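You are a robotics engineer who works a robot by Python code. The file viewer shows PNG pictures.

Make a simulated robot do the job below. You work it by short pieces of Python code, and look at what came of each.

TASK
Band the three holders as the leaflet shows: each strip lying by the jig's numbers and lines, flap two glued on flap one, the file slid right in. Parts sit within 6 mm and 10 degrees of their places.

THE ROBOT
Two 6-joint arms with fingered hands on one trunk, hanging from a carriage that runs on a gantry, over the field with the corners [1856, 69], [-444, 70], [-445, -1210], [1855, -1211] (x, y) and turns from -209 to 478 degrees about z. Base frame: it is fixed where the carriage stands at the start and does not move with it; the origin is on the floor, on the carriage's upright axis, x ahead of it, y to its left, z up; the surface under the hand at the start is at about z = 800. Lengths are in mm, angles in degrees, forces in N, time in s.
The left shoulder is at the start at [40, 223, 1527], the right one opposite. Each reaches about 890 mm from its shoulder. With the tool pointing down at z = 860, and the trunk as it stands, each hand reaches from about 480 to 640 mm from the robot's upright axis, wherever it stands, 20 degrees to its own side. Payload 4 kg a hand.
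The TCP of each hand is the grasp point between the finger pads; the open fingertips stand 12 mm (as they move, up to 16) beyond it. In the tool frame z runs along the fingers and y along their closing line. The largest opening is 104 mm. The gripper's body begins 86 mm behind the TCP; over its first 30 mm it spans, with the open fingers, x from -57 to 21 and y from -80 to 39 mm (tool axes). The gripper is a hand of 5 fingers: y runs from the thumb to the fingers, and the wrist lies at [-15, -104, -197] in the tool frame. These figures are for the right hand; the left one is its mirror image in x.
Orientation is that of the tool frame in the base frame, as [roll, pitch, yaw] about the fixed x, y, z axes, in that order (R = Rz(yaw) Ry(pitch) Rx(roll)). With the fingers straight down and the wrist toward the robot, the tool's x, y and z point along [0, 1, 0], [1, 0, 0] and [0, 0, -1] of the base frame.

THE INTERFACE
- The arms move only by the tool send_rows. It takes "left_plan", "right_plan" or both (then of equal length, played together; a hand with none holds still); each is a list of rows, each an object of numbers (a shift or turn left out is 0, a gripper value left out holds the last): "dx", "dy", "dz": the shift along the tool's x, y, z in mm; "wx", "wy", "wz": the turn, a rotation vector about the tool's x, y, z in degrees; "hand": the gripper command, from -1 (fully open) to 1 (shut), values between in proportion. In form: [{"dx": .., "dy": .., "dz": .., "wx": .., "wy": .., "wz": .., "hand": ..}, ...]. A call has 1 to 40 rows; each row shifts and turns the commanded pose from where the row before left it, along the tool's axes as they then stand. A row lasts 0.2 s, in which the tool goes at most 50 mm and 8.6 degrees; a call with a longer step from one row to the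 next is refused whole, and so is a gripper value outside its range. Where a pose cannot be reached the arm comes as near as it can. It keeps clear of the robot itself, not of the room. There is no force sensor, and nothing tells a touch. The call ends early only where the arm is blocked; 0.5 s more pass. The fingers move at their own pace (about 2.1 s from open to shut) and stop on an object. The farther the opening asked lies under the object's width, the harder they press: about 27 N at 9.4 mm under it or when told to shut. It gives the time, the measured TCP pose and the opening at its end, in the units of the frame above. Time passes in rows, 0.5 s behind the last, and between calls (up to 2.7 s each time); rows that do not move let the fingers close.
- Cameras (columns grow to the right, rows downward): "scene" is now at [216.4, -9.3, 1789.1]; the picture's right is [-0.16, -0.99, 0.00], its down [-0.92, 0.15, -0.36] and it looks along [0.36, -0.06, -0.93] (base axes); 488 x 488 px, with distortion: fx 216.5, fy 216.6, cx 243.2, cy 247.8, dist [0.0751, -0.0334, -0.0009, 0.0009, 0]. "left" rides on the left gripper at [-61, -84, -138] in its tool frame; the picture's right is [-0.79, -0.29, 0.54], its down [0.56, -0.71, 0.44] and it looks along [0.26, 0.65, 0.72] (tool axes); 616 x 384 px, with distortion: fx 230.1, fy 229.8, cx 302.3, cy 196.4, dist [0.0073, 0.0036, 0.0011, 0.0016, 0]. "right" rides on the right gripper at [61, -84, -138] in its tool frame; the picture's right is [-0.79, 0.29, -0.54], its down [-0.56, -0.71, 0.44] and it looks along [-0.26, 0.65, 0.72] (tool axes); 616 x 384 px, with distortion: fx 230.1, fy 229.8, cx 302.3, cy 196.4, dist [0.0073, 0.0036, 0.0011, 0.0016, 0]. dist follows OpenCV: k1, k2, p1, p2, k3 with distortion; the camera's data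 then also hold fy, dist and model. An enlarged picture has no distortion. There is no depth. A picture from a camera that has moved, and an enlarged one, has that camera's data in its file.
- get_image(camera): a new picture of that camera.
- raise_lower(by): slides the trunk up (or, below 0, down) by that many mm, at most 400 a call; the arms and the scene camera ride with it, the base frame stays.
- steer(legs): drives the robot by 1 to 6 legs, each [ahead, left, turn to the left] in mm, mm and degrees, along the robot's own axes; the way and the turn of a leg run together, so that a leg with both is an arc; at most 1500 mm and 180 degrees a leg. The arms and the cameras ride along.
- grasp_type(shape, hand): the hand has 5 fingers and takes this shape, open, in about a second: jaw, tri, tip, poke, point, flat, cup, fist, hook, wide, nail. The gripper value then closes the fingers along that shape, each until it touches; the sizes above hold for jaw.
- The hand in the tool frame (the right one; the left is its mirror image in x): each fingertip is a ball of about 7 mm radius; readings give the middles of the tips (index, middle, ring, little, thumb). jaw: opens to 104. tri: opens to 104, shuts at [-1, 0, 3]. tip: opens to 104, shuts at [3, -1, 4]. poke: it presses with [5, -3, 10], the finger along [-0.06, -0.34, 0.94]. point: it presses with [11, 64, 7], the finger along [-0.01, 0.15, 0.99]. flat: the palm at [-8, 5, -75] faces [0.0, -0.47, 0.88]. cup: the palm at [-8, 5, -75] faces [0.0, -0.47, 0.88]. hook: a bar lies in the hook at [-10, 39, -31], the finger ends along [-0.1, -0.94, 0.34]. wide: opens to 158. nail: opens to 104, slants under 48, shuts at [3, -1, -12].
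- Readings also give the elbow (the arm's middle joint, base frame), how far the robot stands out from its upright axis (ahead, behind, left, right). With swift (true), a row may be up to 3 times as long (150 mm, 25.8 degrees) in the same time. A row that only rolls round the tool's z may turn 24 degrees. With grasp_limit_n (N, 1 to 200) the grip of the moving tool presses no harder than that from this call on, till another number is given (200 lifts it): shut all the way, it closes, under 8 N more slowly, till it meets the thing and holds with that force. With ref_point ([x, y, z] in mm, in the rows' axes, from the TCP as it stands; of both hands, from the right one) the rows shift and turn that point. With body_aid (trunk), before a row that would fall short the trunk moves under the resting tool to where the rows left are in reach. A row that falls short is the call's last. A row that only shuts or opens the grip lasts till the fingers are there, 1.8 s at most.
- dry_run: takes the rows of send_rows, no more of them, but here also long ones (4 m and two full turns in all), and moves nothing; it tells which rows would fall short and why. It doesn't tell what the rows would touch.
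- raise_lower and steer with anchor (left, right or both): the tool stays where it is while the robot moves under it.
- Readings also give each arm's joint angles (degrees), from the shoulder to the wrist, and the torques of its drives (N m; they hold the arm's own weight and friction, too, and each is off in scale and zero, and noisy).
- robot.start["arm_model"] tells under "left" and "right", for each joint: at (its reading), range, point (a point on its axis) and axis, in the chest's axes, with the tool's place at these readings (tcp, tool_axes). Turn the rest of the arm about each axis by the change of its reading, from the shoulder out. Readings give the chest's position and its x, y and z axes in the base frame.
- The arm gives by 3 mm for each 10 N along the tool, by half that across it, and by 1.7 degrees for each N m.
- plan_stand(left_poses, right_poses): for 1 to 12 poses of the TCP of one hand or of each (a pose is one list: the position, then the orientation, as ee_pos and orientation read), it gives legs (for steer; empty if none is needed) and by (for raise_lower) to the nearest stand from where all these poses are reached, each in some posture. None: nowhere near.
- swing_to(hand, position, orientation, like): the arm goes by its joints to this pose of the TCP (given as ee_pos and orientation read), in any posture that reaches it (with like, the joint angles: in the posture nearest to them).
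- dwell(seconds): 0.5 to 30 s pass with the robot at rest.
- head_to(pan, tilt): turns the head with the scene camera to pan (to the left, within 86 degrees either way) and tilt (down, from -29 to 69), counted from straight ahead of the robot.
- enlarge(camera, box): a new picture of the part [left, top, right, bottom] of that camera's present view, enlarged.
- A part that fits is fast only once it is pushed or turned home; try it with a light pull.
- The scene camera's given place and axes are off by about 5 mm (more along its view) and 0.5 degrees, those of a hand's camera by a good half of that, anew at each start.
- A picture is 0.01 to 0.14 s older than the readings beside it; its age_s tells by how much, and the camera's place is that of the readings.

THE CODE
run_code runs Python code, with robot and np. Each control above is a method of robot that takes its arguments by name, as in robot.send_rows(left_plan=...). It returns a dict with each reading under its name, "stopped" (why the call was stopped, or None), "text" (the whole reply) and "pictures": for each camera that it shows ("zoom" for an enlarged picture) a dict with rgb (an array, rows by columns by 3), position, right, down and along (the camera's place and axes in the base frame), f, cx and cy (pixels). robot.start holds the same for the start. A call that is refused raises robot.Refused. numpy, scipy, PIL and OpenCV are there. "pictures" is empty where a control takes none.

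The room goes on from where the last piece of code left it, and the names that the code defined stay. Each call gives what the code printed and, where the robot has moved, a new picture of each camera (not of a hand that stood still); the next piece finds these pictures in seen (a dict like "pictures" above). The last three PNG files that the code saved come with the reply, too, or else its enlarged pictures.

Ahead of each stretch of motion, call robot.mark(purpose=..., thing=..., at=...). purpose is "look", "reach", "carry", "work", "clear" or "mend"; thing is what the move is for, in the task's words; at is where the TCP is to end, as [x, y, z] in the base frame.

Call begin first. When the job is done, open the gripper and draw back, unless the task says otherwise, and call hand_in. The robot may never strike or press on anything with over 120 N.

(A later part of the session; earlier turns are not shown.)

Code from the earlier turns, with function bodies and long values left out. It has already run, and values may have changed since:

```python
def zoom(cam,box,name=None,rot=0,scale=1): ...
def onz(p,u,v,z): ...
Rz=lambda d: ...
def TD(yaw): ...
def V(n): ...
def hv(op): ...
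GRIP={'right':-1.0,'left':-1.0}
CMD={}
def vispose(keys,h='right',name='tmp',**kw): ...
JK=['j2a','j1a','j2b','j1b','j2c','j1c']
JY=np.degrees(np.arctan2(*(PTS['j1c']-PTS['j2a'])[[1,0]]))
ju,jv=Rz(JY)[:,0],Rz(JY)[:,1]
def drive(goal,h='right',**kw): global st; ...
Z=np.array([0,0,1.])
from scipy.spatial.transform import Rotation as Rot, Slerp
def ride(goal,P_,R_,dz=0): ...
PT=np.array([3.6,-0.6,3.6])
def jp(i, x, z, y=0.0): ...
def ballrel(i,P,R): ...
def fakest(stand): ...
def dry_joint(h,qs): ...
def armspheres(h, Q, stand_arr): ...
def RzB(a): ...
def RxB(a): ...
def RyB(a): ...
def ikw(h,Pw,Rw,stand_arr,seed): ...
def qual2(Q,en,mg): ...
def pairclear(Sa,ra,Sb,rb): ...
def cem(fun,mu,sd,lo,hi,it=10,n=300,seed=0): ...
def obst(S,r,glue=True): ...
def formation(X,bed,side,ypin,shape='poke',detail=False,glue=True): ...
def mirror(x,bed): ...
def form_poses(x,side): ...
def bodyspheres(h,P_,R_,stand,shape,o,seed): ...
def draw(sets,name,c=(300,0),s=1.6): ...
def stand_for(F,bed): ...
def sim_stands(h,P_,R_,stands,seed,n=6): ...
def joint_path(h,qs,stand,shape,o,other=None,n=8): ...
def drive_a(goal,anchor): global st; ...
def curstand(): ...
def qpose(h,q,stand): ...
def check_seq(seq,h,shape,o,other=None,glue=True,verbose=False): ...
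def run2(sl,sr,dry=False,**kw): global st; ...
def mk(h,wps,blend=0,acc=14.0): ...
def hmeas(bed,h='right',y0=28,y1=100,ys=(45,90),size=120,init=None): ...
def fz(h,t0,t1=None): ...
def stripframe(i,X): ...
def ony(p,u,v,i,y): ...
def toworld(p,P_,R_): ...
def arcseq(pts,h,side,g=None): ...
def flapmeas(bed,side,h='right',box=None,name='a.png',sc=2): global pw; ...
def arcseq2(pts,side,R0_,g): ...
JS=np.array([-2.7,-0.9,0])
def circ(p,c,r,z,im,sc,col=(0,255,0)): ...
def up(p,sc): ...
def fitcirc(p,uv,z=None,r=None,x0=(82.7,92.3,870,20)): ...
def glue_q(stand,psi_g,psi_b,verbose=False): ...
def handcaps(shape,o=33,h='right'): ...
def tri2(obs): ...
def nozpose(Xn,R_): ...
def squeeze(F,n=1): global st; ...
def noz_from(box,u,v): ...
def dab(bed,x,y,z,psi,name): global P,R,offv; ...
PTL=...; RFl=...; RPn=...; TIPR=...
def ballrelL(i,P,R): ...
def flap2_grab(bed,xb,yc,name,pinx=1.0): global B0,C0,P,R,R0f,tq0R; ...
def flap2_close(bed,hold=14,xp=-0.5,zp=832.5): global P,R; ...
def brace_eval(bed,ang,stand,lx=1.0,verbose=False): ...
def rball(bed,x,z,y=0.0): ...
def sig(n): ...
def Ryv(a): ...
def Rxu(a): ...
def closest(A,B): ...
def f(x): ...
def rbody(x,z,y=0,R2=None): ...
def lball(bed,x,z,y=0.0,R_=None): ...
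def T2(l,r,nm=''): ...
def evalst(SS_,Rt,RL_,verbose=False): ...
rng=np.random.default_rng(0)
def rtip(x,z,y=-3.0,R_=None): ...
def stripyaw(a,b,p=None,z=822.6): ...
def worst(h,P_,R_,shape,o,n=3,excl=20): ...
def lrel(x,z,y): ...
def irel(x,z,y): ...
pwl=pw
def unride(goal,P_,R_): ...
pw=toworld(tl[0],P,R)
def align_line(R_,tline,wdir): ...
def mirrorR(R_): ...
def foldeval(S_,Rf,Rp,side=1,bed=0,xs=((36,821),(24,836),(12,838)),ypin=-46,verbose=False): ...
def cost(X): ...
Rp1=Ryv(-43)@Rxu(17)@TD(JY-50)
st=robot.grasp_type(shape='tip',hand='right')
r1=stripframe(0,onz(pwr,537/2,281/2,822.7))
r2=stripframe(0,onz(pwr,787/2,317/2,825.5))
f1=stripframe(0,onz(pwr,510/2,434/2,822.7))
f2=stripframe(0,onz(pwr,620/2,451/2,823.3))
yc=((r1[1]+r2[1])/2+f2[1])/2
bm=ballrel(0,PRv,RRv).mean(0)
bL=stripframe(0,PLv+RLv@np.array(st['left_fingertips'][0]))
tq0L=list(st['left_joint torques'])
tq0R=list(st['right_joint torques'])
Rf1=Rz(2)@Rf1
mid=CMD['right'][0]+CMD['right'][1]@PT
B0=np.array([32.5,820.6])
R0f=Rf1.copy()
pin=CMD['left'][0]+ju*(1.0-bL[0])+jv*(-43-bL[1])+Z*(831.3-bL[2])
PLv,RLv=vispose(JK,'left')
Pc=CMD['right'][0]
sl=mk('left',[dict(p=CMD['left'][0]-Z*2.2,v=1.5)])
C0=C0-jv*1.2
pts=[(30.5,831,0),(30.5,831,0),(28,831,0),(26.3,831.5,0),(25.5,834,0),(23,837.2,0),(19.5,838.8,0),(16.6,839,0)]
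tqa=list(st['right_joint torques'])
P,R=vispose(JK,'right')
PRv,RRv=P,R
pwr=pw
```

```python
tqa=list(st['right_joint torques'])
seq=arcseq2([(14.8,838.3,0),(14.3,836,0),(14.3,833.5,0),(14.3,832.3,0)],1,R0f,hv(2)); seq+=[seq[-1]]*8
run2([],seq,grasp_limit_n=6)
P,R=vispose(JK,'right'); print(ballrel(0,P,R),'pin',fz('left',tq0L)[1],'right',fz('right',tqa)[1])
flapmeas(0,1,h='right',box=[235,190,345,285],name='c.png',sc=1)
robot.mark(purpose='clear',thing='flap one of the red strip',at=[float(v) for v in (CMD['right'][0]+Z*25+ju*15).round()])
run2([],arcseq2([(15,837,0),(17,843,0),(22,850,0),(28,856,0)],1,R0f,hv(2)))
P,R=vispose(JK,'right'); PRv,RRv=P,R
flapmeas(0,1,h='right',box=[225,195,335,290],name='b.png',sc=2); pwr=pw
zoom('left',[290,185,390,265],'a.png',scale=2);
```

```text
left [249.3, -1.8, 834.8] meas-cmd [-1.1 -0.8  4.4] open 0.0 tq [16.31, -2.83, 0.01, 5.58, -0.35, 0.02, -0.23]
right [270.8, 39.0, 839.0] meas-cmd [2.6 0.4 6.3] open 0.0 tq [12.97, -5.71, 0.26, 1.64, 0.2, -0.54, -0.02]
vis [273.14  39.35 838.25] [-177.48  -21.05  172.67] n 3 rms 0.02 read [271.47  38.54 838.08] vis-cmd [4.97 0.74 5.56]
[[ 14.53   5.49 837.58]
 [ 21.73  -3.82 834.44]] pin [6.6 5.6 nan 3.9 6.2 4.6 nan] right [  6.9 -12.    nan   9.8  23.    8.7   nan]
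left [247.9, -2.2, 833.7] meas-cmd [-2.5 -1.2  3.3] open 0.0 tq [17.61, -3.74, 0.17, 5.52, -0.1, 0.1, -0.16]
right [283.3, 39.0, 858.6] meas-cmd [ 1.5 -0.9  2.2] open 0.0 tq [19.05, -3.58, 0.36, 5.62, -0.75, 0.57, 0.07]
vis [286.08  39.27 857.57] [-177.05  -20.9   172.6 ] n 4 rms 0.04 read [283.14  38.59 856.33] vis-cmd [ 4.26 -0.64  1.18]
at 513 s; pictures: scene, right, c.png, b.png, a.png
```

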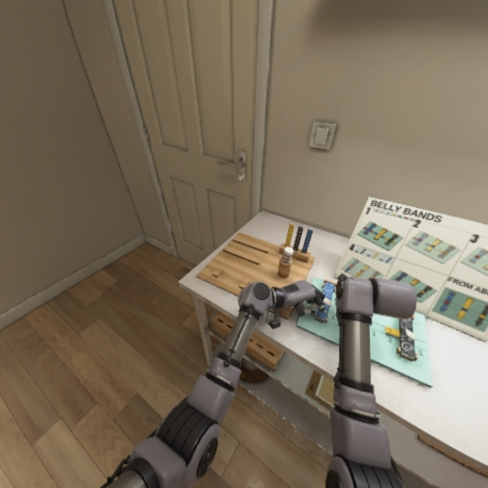

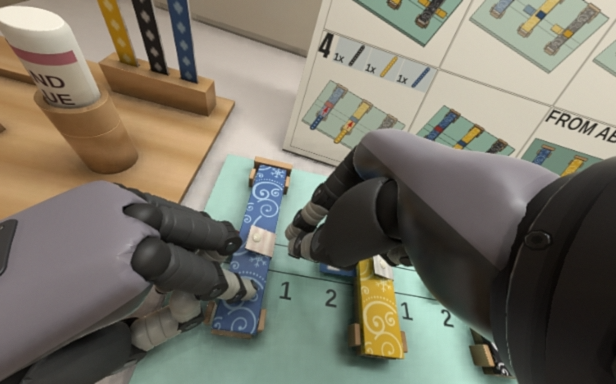

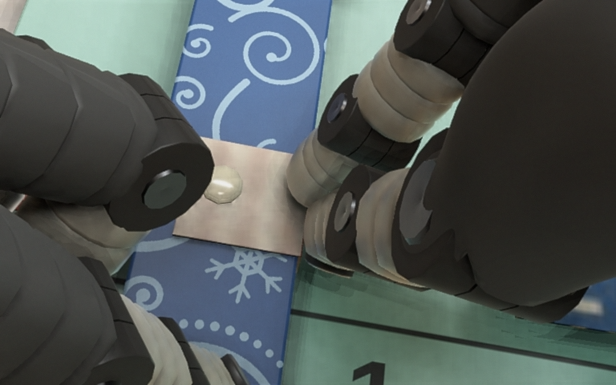

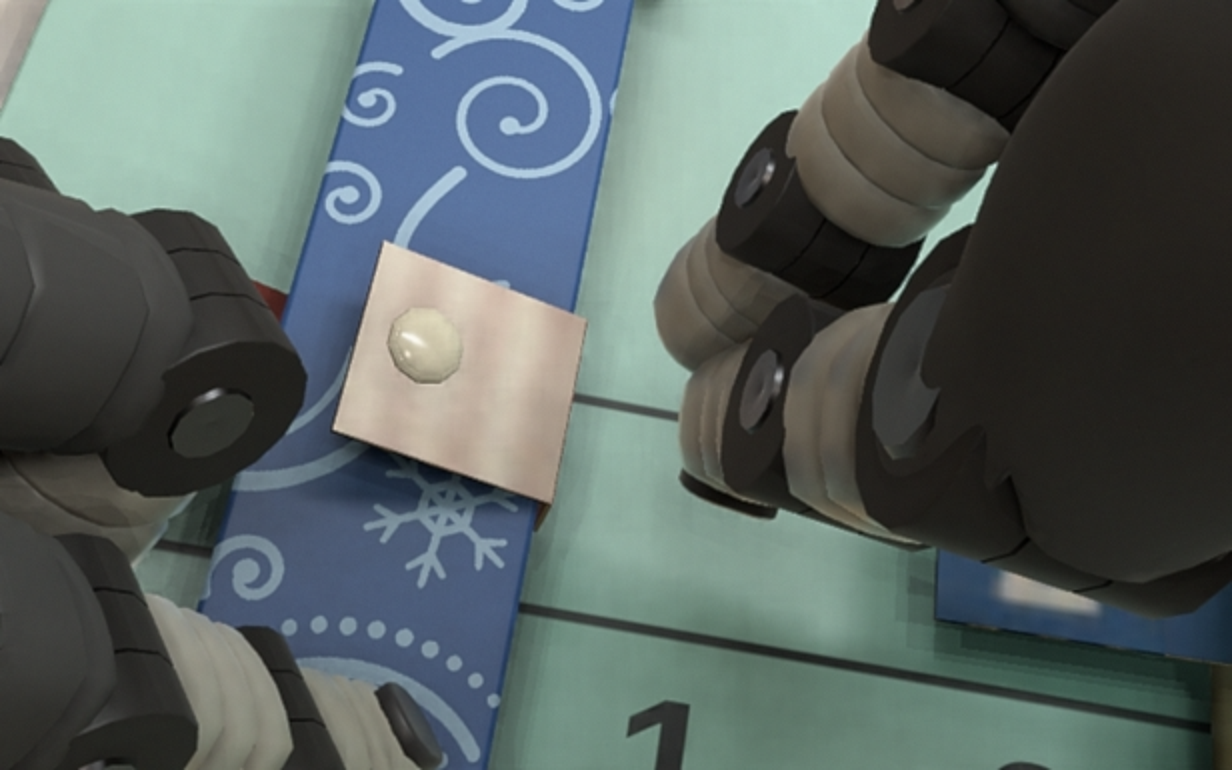

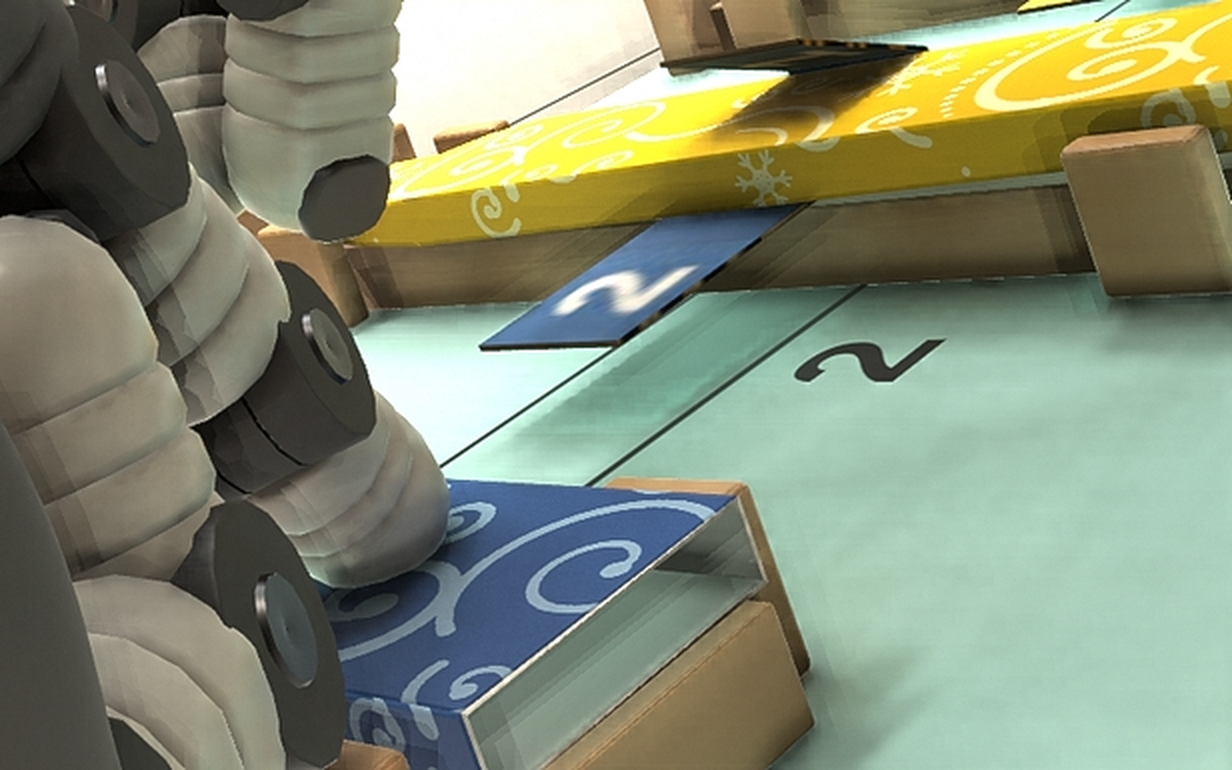

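```python
Bf=stripframe(0,onz(pwr,552/2,503/2,831.4)); Br=stripframe(0,onz(pwr,587/2,319/2,831.4)); print('B',Bf,Br)
print('end',ony(pwr,332/2,431/2,0,Bf[1]+0.6),ony(pwr,385/2,241/2,0,Br[1]+0.6),'dot',ony(pwr,425/2,345/2,0,2.0))
Rf2=mirrorR(Rf1); Rp2=mirrorR(Rp1)
S2m=np.array([289,-706,87.8,1113.])
for bed in (0,1,2):
    print(bed,'mirror',foldeval(stand_for(S2m,bed),Rf2,Rp2,-1,bed,ypin=-43).round(),'F2',foldeval(stand_for(np.array([207,-712,78,1113.]),bed),RFl,RPn,-1,bed,ypin=-43).round(),foldeval(stand_for(np.array([207,-712,78,1113.]),bed),Rf2,RPn,-1,bed,ypin=-43).round())
def cost(X):
    out=[]
    for x in X:
        S_=np.r_[x[:3],1113]; Rp_=mirrorR(Ryv(x[3])@Rxu(x[4])@TD(JY+x[5]))
        e=foldeval(S_,Rf2,Rp_,-1,0,xs=((40,821),(12,838),(-2,838)),ypin=-43)
        out.append(min(e[0],e[1]*1.5,e[2],e[3],e[4]*4+4,12)-0.004*np.hypot(x[0]-350,x[1]+697)-0.02*abs(x[2]-103))
    return np.array(out)
mu=np.array([270,-708,85,-38,10,-45.]); sd=np.array([30,12,5,4,8,15.])
lo=np.array([180,-760,70,-45,-15,-80]); hi=np.array([400,-640,100,-28,25,10])
for it in range(7):
    X=np.clip(mu+sd*rng.standard_normal((60,6)),lo,hi); c=cost(X); b=X[np.argsort(-c)[:10]]; mu=b.mean(0); sd=b.std(0)*1.1+0.3
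print(c.max().round(1),b[0].round()); x=b[0]; Rp_=mirrorR(Ryv(x[3])@Rxu(x[4])@TD(JY+x[5]))
print(foldeval(np.r_[x[:3],1113],Rf2,Rp_,-1,0,xs=((40,821),(12,838),(-2,838)),ypin=-43,verbose=True).round(),Rp_.T@Z)
```

```text
B [ 17.37  -8.75 831.4 ] [ 17.31  12.18 831.4 ]
end [ -5.31  -8.15 837.87] [ -5.12  12.78 838.79] dot [  1.48   2.   839.19]
0 mirror [13. 10.  8. 18. 11.] F2 [ 7.  5. 11. 19. 11.] [ 7.  5. 11. 20. 11.]
1 mirror [13. 10.  8. 18.  7.] F2 [ 7.  5. 11. 19. 10.] [ 7.  5. 11. 20.  7.]
2 mirror [13. 10.  8. 18.  7.] F2 [ 7.  5. 11. 19. 10.] [ 7.  5. 11. 20.  7.]
9.7 [ 304. -714.   88.  -44.   21.  -53.]
[ 44. -13.  62.  61. -57. -53.] [ 50. -12.  61.  -8. -73.  33.] (np.float64(26.5), array([ -0., -43., 836.]), np.float64(8.0), array([-45., -34., 849.]), np.float64(13.0))
[ 44. -13.  62.  61. -57. -53.] [ 52. -15.  59. -10. -73.  35.] (np.float64(18.6), array([  9., -47., 854.]), np.float64(8.0), array([-19., -22., 865.]), np.float64(13.0))
[ 44. -13.  62.  61. -57. -53.] [ 53. -16.  57. -12. -72.  36.] (np.float64(10.2), array([  9., -47., 854.]), np.float64(8.0), array([ -5., -22., 865.]), np.float64(13.0))
[11.  9. 10. 10. 11.] [ 0.22  0.71 -0.67]
at 513 s; pictures: none, as the robot has not moved
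```

```python
def slerp2(A,B,t): return Slerp([0,1],Rot.from_matrix([A,B]))(t).as_matrix()
robot.mark(purpose='reach',thing='flap two of the red strip',at=[float(v) for v in (jp(0,-34,822)+JS).round()])
PL0,RL0=CMD['left']; PR0,RR0=CMD['right']
sl=mk('left',[dict(p=PL0+Z*14,v=8),dict(p=jp(0,-75,895,-30)+JS,R=slerp2(RL0,Rz(16)@Rf2,0.7),v=25,w=8)],blend=6)
sr=mk('right',[dict(p=PR0+Z*10,v=3),dict(p=jp(0,15,892,-40)+JS,R=slerp2(RR0,Rz(16)@Rp2,0.7),v=25,w=8)],blend=4)
o1=check_seq(sl,'left','poke',0); o2=check_seq(sr,'right','tip',0); print(len(sl),len(sr))
A=bodyspheres('left',*sl[-1][:2],curstand(),'tip',104,st['left_joint angles']); B=bodyspheres('right',*sr[-1][:2],curstand(),'poke',0,st['right_joint angles'])
print(closest(A,B),obst(A[0][None],A[1]).min())
for t in (0,0.5,1):
    S_=curstand()*(1-t)+S2m*t
    A_=bodyspheres('left',*ride(S_,*sl[-1][:2]),S_,'tip',104,st['left_joint angles']); B_=bodyspheres('right',*ride(S_,*sr[-1][:2]),S_,'poke',0,st['right_joint angles']); print(obst(A_[0][None],A_[1]).min().round(),obst(B_[0][None],B_[1]).min().round())
```

```text
min qual -52 obst -3 other 999
min qual 12 obst 17 other 999
10 12
(np.float64(69.1), array([-64., -87., 882.]), np.float64(8.5), array([ 10., -43., 891.]), np.float64(8.0)) 46.838292932396975
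45.0 51.0
44.0 54.0
56.0 52.0
at 513 s; pictures: none, as the robot has not moved
```

```python
for xx,tt in [(-90,0.5),(-100,0.45),(-100,0.35),(-110,0.3)]:
    sl=mk('left',[dict(p=PL0+Z*14,v=8),dict(p=jp(0,xx,895,-45)+JS,R=slerp2(RL0,Rz(16)@Rf2,tt),v=25,w=8)],blend=6)
    o1=check_seq(sl,'left','poke',0); 
    A=bodyspheres('left',*sl[-1][:2],curstand(),'tip',104,st['left_joint angles']); print(xx,tt,o1[-1].round(),obst(A[0][None],A[1]).min())
    if o1[:,-3].min()>5: break
assert o1[:,-3].min()>5
run2(sl,sr,grasp_limit_n=30)
st=robot.grasp_type(shape='tip',hand='left'); GRIP['left']=-1.0
st=robot.grasp_type(shape='poke',hand='right'); GRIP['right']=1.0
drive(S2m[:3]); print(st['left_ee_pos'],st['right_ee_pos'],st['clock'])
```

```text
min qual -0 obst -3 other 999
-90 0.5 [164. -20. 895.  42. -18.  83.  13. -71.   2.  -0.  68. 999.] 46.683980197153005
min qual 5 obst -4 other 999
-100 0.45 [154. -20. 895.  42. -15.  84.  19. -70.  -1.   5.  68. 999.] 44.49179111445346
min qual 9 obst -4 other 999
-100 0.35 [154. -20. 895.  41. -13.  84.  29. -69.  -8.  11.  65. 999.] 40.22584787689789
left [154.9, -22.6, 896.2] meas-cmd [ 0.8 -2.1  1.2] open 0.0 tq [19.81, -3.5, -0.01, 7.35, 0.01, 0.83, -0.04]
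right [268.2, -6.2, 893.8] meas-cmd [ 0.1 -1.6  1.8] open 0.0 tq [16.23, -1.47, 0.1, 5.78, 0.1, 0.8, 0.12]
base [ 287.2 -708.8   88.3] None
[278.9, -3.8, 895.9] [393.3, -19.5, 893.6] 522.2
at 522 s; pictures: scene, right, left
```

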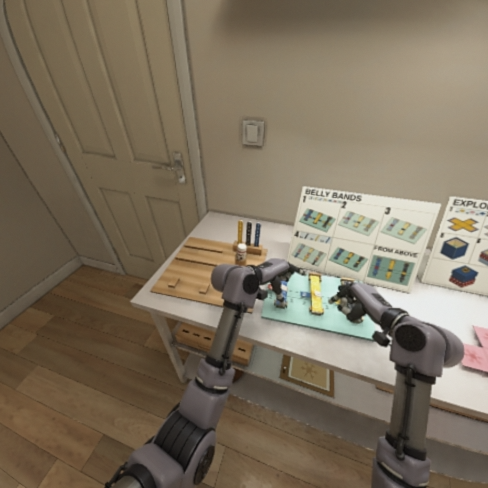

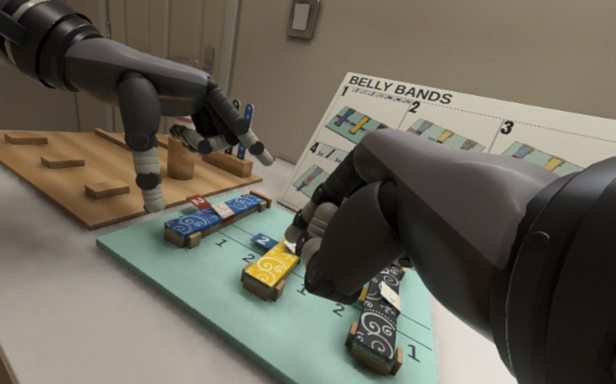

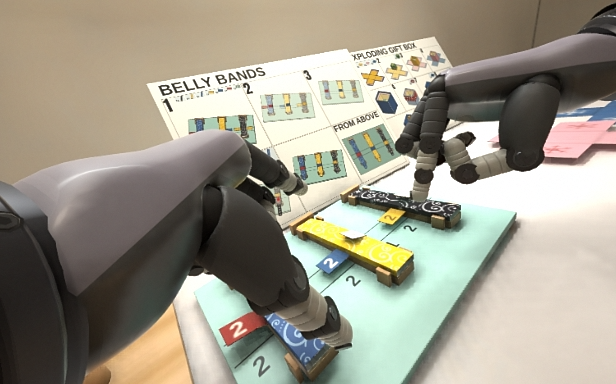

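```python
zoom('left',[225,55,360,140],'a.png',scale=2); zoom('scene',[290,182,445,295],'b.png',scale=2); zoom('left',[310,200,410,275],'c.png',scale=2);
```

```text
at 525 s; pictures: a.png, b.png, c.png
```

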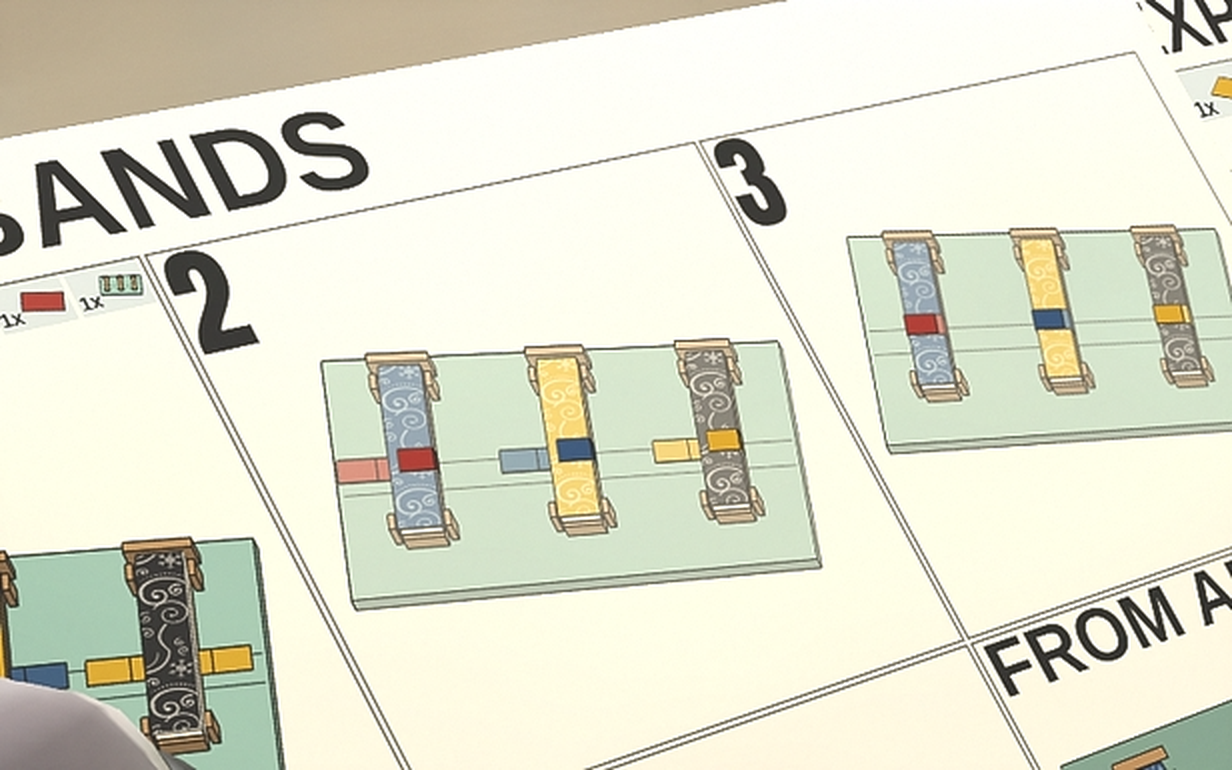

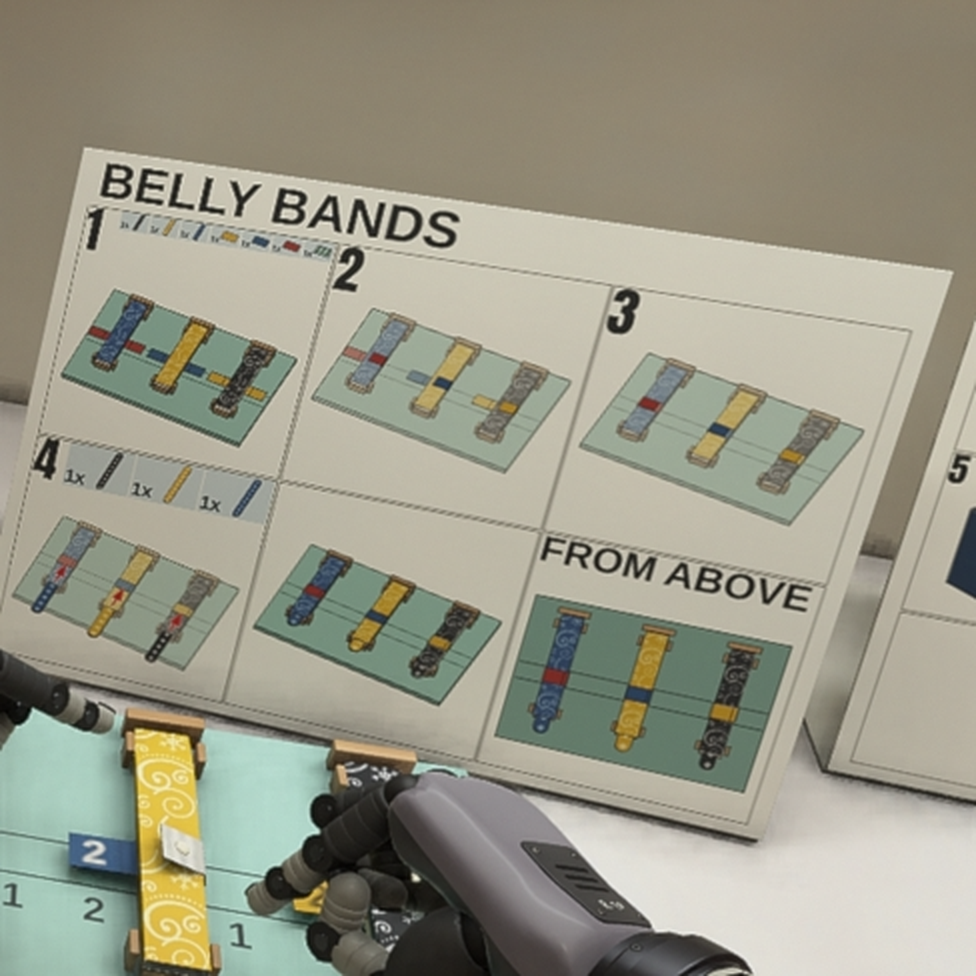

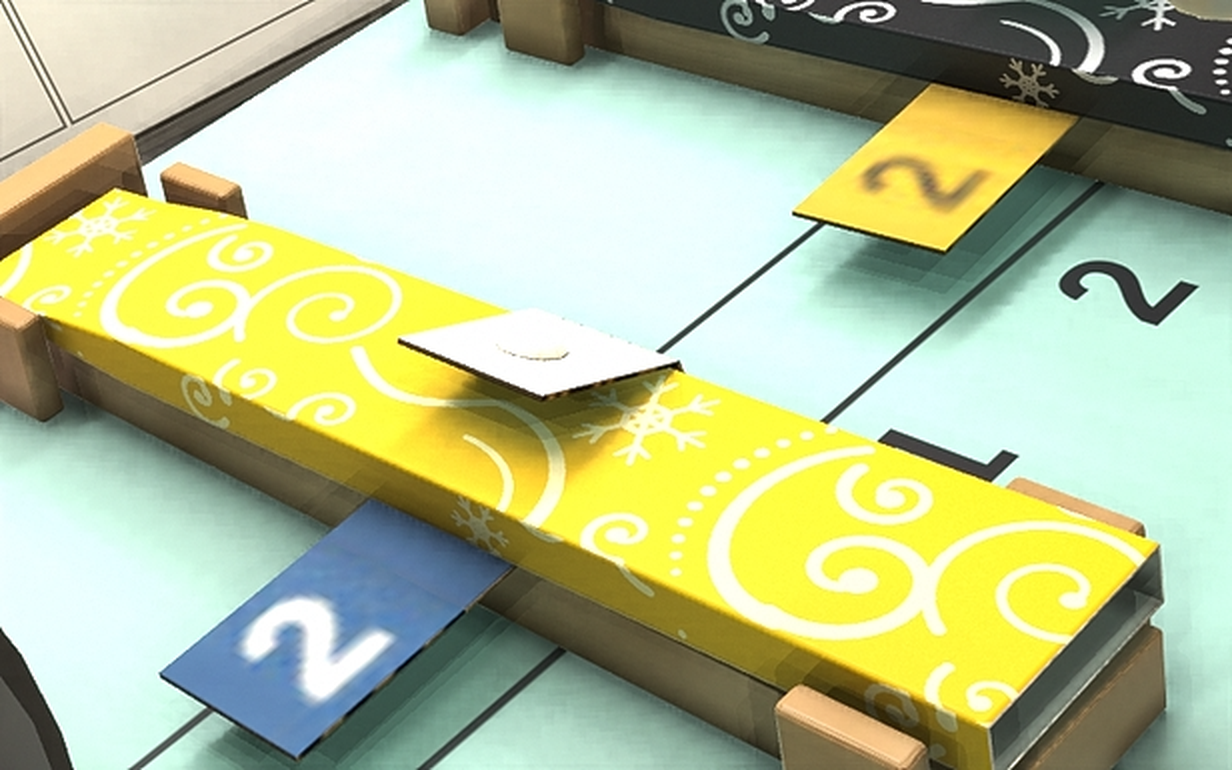

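```python
OFFL=np.array([4.0,-0.5,0.0]); OFFR=np.array([2.0,0.0,0.0])   # vis - cmd
def hover2(bed,xb,yc,yaw,name,via=True):
    global P,R,PLv,RLv,PRv,RRv,pwl,pwr,Rfl
    Rfl=Rz(yaw+1.5)@Rf2@np.eye(3)
    Pf=jp(bed,xb,843,yc)-OFFL-Rfl@PTL; Pp=jp(bed,0,847,-44)-OFFR-Rp2@TIPR
    robot.mark(purpose='reach',thing='flap two of the %s strip'%name,at=[float(v) for v in (Pf-Z*21).round()])
    P0,R0=CMD['left']
    sl=mk('left',([dict(p=Pf+Z*32+ju*6,R=slerp2(R0,Rfl,0.85),v=20,w=8)] if via else [])+[dict(p=Pf,R=Rfl,v=12,w=6)],blend=12); sl=[(p,R_,hv(27.5)) for p,R_,g in sl]
    sr=mk('right',([dict(p=Pp+Z*28+ju*25,R=Rp2,v=22,w=8)] if via else [])+[dict(p=Pp,R=Rp2,v=10)],blend=12)
    o1=check_seq(sl,'left','tip',40); o2=check_seq(sr,'right','poke',0); n=max(len(sl),len(sr))
    cl=min(closest(bodyspheres('left',*sl[min(i,len(sl)-1)][:2],curstand(),'tip',max(28,104-10*i),st['left_joint angles']),bodyspheres('right',*sr[min(i,len(sr)-1)][:2],curstand(),'poke',0,st['right_joint angles']))[0] for i in range(n))
    print(len(sl),len(sr),'hands',cl)
    assert min(o1[:,-3].min(),o2[:,-3].min())>1 and min(o1[:,-2].min(),o2[:,-2].min())>-1 and cl>5
    run2(sl,sr,grasp_limit_n=30)
    look2(bed)
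def look2(bed,boxl=[266,190,400,300],boxr=[255,165,365,255]):
    global P,R,PLv,RLv,PRv,RRv,pwl,pwr
    PRv,RRv=vispose(JK,'right'); P,R=PRv,RRv; print('pin ball',stripframe(bed,P+R@np.array(st['right_fingertips'][0])))
    flapmeas(bed,-1,h='right',box=boxr,name='b.png',sc=2); pwr=pw
    PLv,RLv=vispose(JK,'left'); P,R=PLv,RLv; print(ballrelL(bed,P,R))
    flapmeas(bed,-1,h='left',box=boxl,name='a.png',sc=2); pwl=pw
print(Rz(-JY)@Rf2@(np.array([-7.4,16.5,3.9])-np.array([0,-17.5,2.8])))
hover2(0,-34,2.0,-2.0,'red')
```

```text
[ 0.3  34.81 -0.  ]
min qual 8 obst 11 other 999
min qual 14 obst 7 other 999
9 10 hands 27.1
left [210.4, 35.7, 844.0] meas-cmd [ 1.   2.4 -1. ] open 27.8 tq [21.85, -3.44, -0.22, 7.78, -0.79, 0.73, -0.04]
right [260.5, -8.8, 845.8] meas-cmd [ 1.7 -3.4 -2.3] open 0.0 tq [17.83, -3.72, 0.18, 6.58, 0.39, 0.37, 0.19]
vis [261.4   -6.56 845.26] [ 136.68  -16.28 -124.86] n 1 rms 0.00 read [258.15  -7.77 844.45] vis-cmd [ 2.6  -1.12 -2.83]
pin ball [  0.52 -45.26 844.43]
vis [214.04  34.99 843.5 ] [-177.14   20.5  -162.46] n 1 rms 0.00 read [209.69  34.79 843.92] vis-cmd [ 4.64  1.68 -1.55]
[[-34.39  24.86 840.97]
 [-32.9  -18.28 841.58]]
at 528 s; pictures: scene, right, left, b.png, a.png
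```

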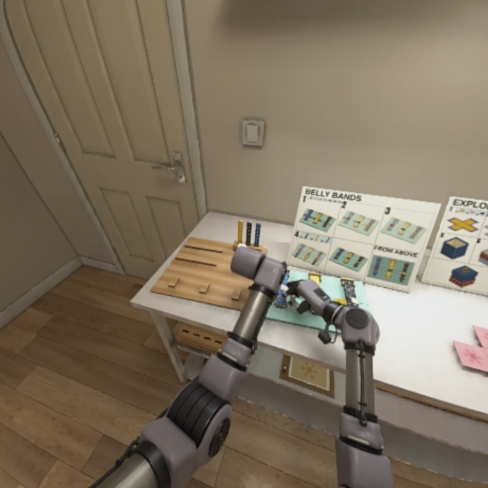

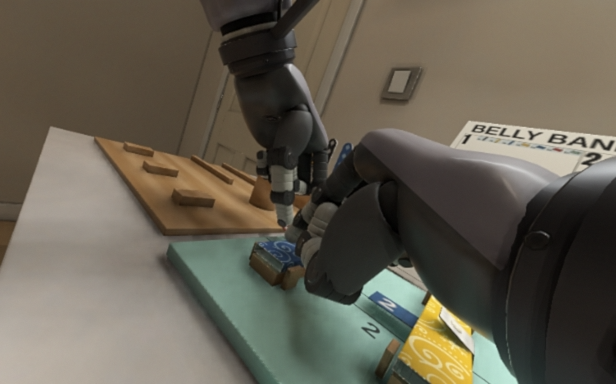

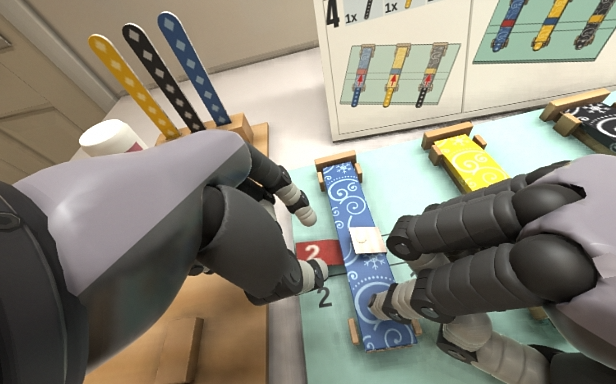

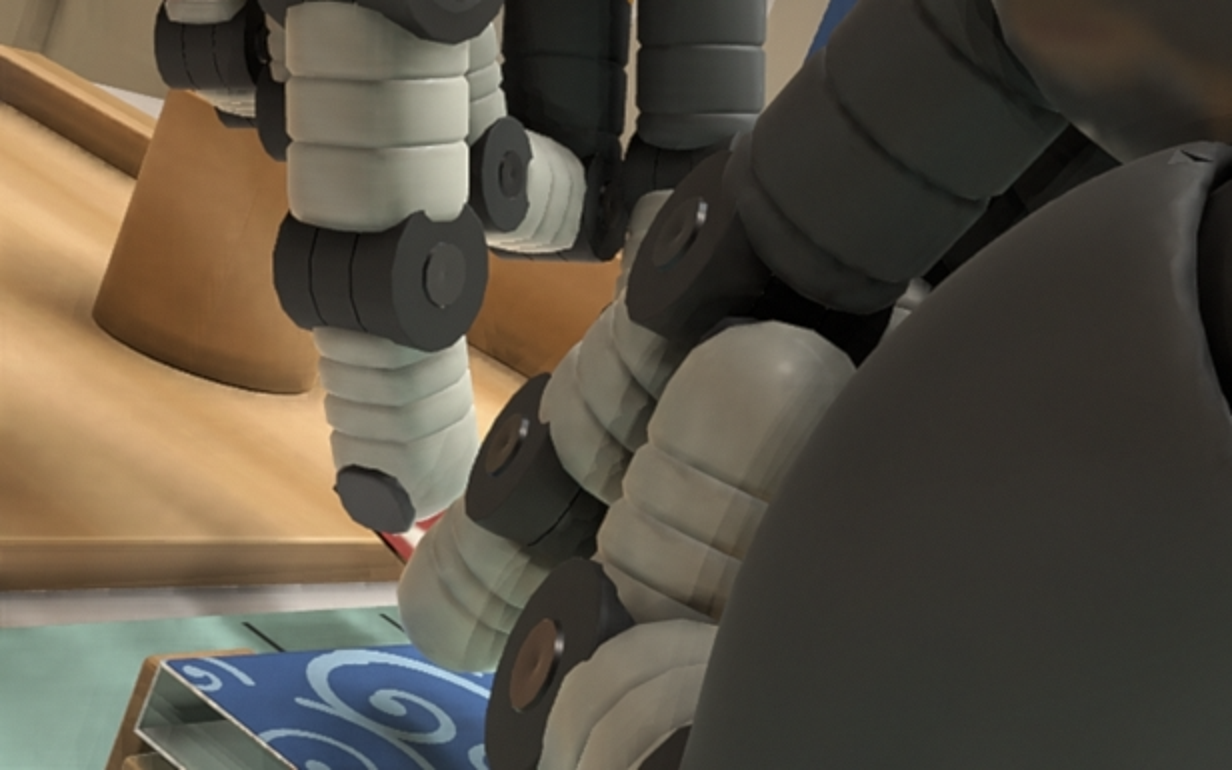

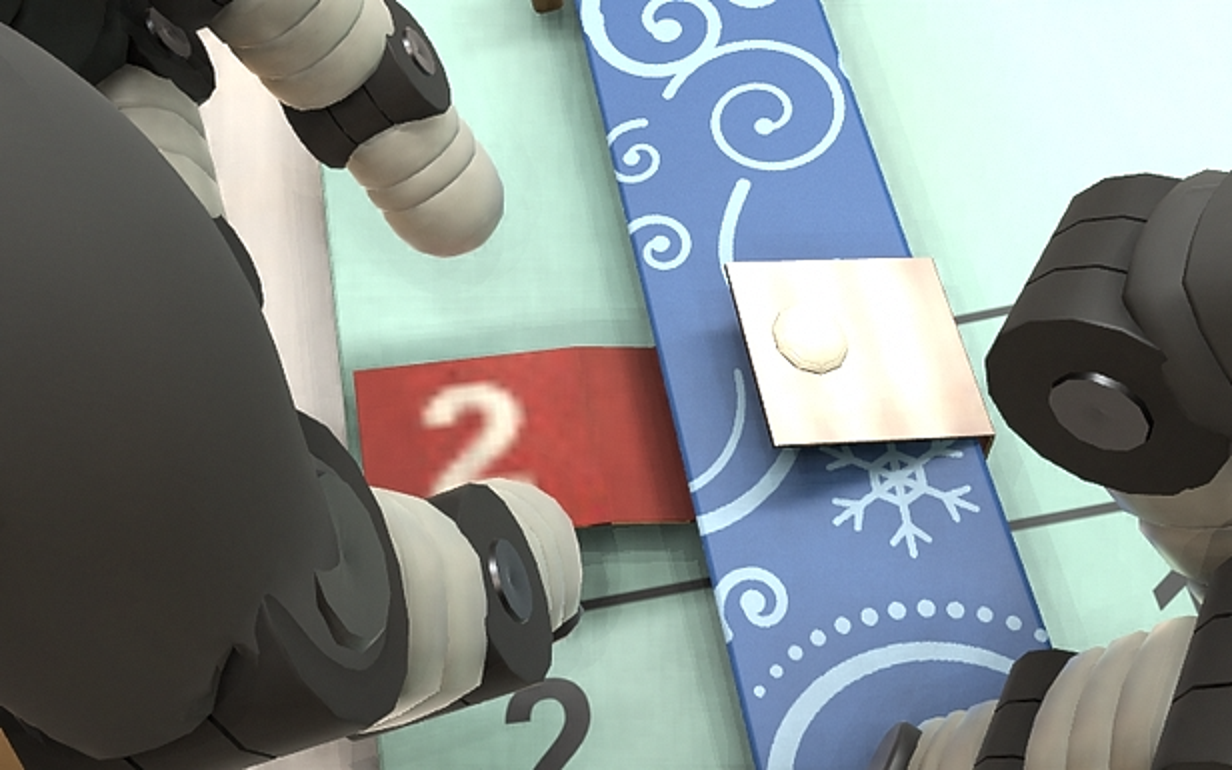

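```python
a=stripframe(0,onz(pwl,693/2,520/2,823)); b=stripframe(0,onz(pwl,577/2,346/2,826.4)); c=stripframe(0,onz(pwl,611/2,523/2,826.4)); print(a,b,c,stripframe(0,onz(pwl,354/2,372/2,831.6)))
def grab2(bed,xb,yc,zb,name,t0=12):
    global C0,B0,R0f,tq0R,tq0L
    tq0R=list(st['right_joint torques']); tq0L=list(st['left_joint torques'])
    bm=ballrelL(bed,PLv,RLv).mean(0); bR=stripframe(bed,PRv+RRv@np.array(st['right_fingertips'][0]))
    R0f=CMD['left'][1].copy(); C0=CMD['left'][0]+ju*(xb-bm[0])+jv*(yc-bm[1])+Z*(zb-bm[2]); B0=np.array([-xb,zb])
    pin=CMD['right'][0]+ju*(-0.5-bR[0])+jv*(-43-bR[1])+Z*(829.3-bR[2])
    robot.mark(purpose='work',thing='flap two of the %s strip'%name,at=[float(v) for v in C0.round()])
    run2(mk('left',[dict(p=C0+Z*9,v=7),dict(p=C0,v=4)]),mk('right',[dict(p=pin+Z*9,v=6),dict(p=pin,v=3)]))
    print('pin',fz('right',tq0R)[1],'left',fz('left',tq0L)[1])
def raise2(bed,xb,ease=(0.8,1.4),ts=(12,24,35,45)):
    Pc=CMD['left'][0]
    run2([(Pc+Z*ease[0],R0f,hv(14))]+[(Pc+Z*ease[1],R0f,hv(14))]*4,[],grasp_limit_n=2.2)
    if st['left_opening']>23.5:
        run2([(Pc+Z*(ease[1]+0.7),R0f,hv(14)),(Pc+Z*(ease[1]+1.2),R0f,hv(14))],[])
    print(st['left_fingertips'][0],st['left_fingertips'][4])
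    if st['left_opening']<23.5:
        r=-xb-15.6
        pts=[(15.6+(r-0.6*t/45)*np.cos(np.radians(t))+2.5*np.sin(np.radians(t)),822.3+(r-0.6*t/45)*np.sin(np.radians(t))-2.5*np.cos(np.radians(t)),0) for t in ts]
        run2(arcseq2(pts,-1,R0f,hv(14)),[])
    print('pin',fz('right',tq0R)[1])
yc=(b[1]+c[1])/2+0.3
grab2(0,-33,yc,823.5,'red')
raise2(0,-33,ease=(0.3,0.6),ts=(22,34,45))
look2(0)
```

```text
[-15.16  -9.82 823.  ] [-23.68  11.34 826.4 ] [-23.76  -9.67 826.4 ] [-48.96  11.2  831.6 ]
left [211.4, 31.4, 827.8] meas-cmd [1.2 0.2 0.5] open 27.7 tq [21.95, -2.92, 0.33, 7.65, -0.79, 0.75, -0.01]
right [258.2, -4.1, 834.7] meas-cmd [ 0.6 -0.8  1.7] open 0.0 tq [15.19, -2.7, 0.23, 3.87, -0.31, 0.32, -0.07]
pin [4.  5.1 nan 6.4 4.5 0.5 nan] left [-0.1  6.5  nan  0.3  nan -0.2  nan]
left [211.4, 31.0, 828.1] meas-cmd [ 1.2 -0.2  0.2] open 11.0 tq [20.96, -3.81, 0.03, 7.77, -0.9, 0.69, -0.01]
right [258.1, -3.7, 834.8] meas-cmd [ 0.5 -0.4  1.8] open 0.0 tq [15.07, -2.84, 0.36, 4.03, -0.43, 0.11, -0.04]
[-7.3, 12.6, 4.6] [0.2, -15.1, 3.7]
left [214.6, 31.5, 836.5] meas-cmd [ 0.6 -0.1  0.3] open 11.0 tq [21.83, -3.59, -0.03, 7.62, -0.85, 0.62, -0.03]
right [258.1, -3.6, 835.0] meas-cmd [ 0.5 -0.3  2. ] open 0.0 tq [15.0, -3.14, 0.44, 4.13, -0.41, 0.11, -0.04]
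pin [4.3 2.9 nan 5.7 5.1 2.8 nan]
vis [260.62  -2.65 834.77] [ 136.53  -16.25 -124.87] n 1 rms 0.00 read [257.38  -3.76 834.06] vis-cmd [3.04 0.63 1.81]
pin ball [ -0.12 -41.55 834.19]
vis [218.57  31.35 835.5 ] [-177.01   20.5  -162.39] n 1 rms 0.00 read [215.16  31.68 836.06] vis-cmd [ 4.59 -0.23 -0.69]
[[-27.8   13.74 833.14]
 [-29.65 -14.91 832.7 ]]
at 533 s; pictures: scene, right, left, b.png, a.png
```

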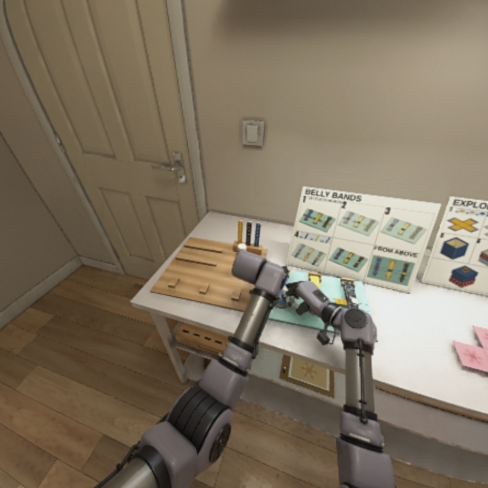

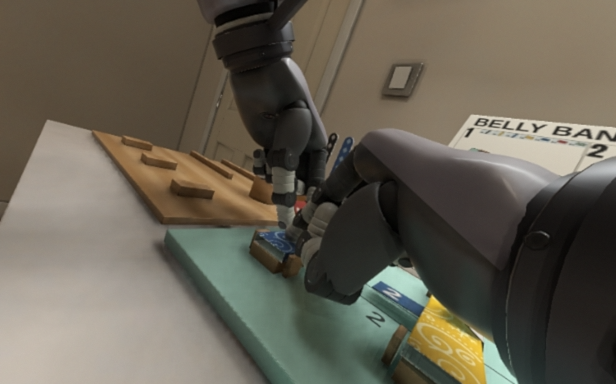

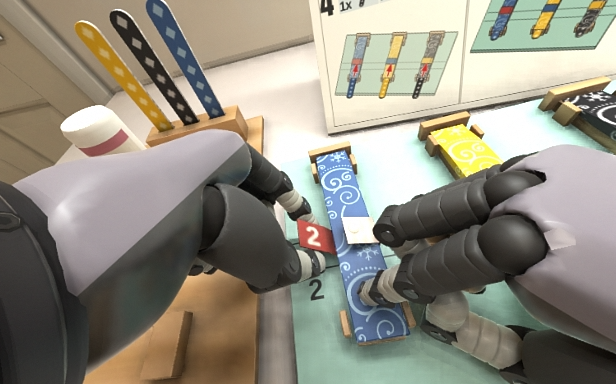

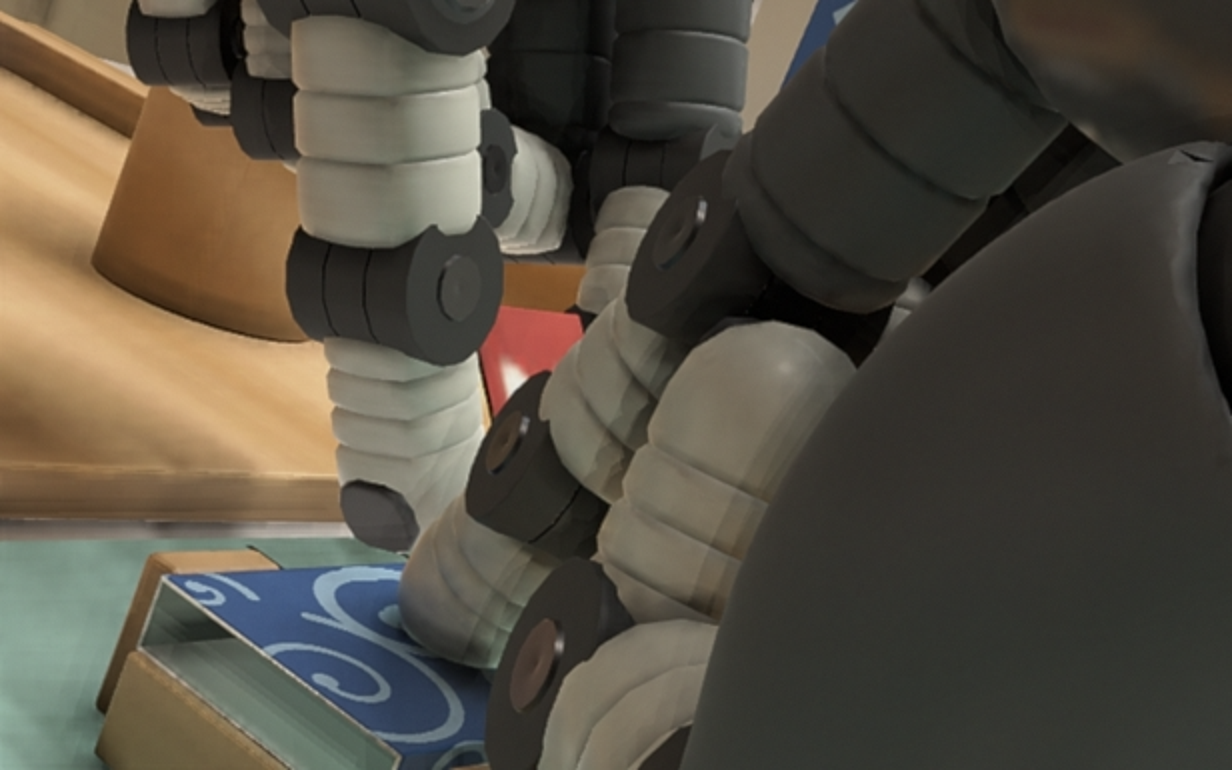

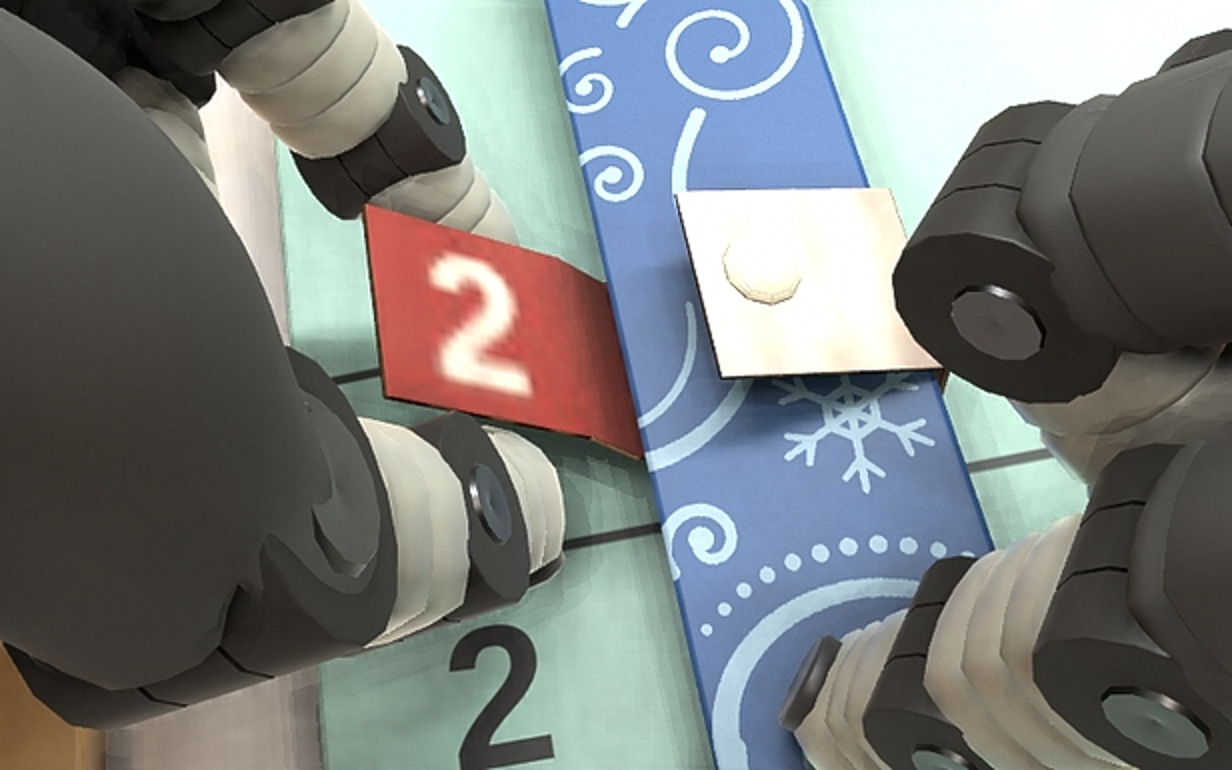

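```python
def fold2(bed,dx=0,dz=0,dy=0):
    global C0,tqa
    C0=C0+jv*dy
    pts=[(31,830.5),(31,830.5),(29.3,830),(27.6,830),(26.8,832.5),(24.5,835.6),(21,837.3),(18.2,837.5)]
    f=np.nanmedian(fz('right',tq0R)[1]); d=float(np.clip((7-f)*0.7,0,3))
    sr=mk('right',[dict(p=CMD['right'][0]-Z*(d+0.01),v=1.5)])
    tqa=list(st['left_joint torques'])
    run2(arcseq2([(x+dx,z+dz,0) for x,z in pts],-1,R0f,hv(2)),sr,grasp_limit_n=6)
    print('pin',fz('right',tq0R)[1],'left',fz('left',tqa)[1])
fold2(0,dy=1.2)
look2(0,boxl=[280,195,390,280])
```

```text
left [224.2, 33.7, 842.9] meas-cmd [-0.7 -0.1  1.6] open 0.0 tq [21.94, -4.04, -0.26, 7.15, -0.73, 0.77, -0.03]
right [259.1, -4.0, 834.3] meas-cmd [ 1.5 -0.7  3.2] open 0.0 tq [13.49, -2.55, 0.25, 3.2, -0.84, -0.07, -0.11]
pin [6.6 5.9 nan 7.9 7.9 4.8 nan] left [-0.2 -5.3  nan  1.1  3.9 -1.2  nan]
vis [261.12  -2.18 834.07] [ 136.37  -16.23 -124.81] n 1 rms 0.00 read [258.82  -3.6  832.38] vis-cmd [3.55 1.11 3.01]
pin ball [  0.43 -41.13 833.5 ]
vis [229.46  34.65 841.47] [-177.16   20.35 -162.55] n 1 rms 0.00 read [224.81  35.48 842.47] vis-cmd [4.6  0.83 0.19]
[[-16.76   8.85 839.74]
 [-22.2   -2.28 840.2 ]]
at 535 s; pictures: scene, left, b.png, a.png
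```

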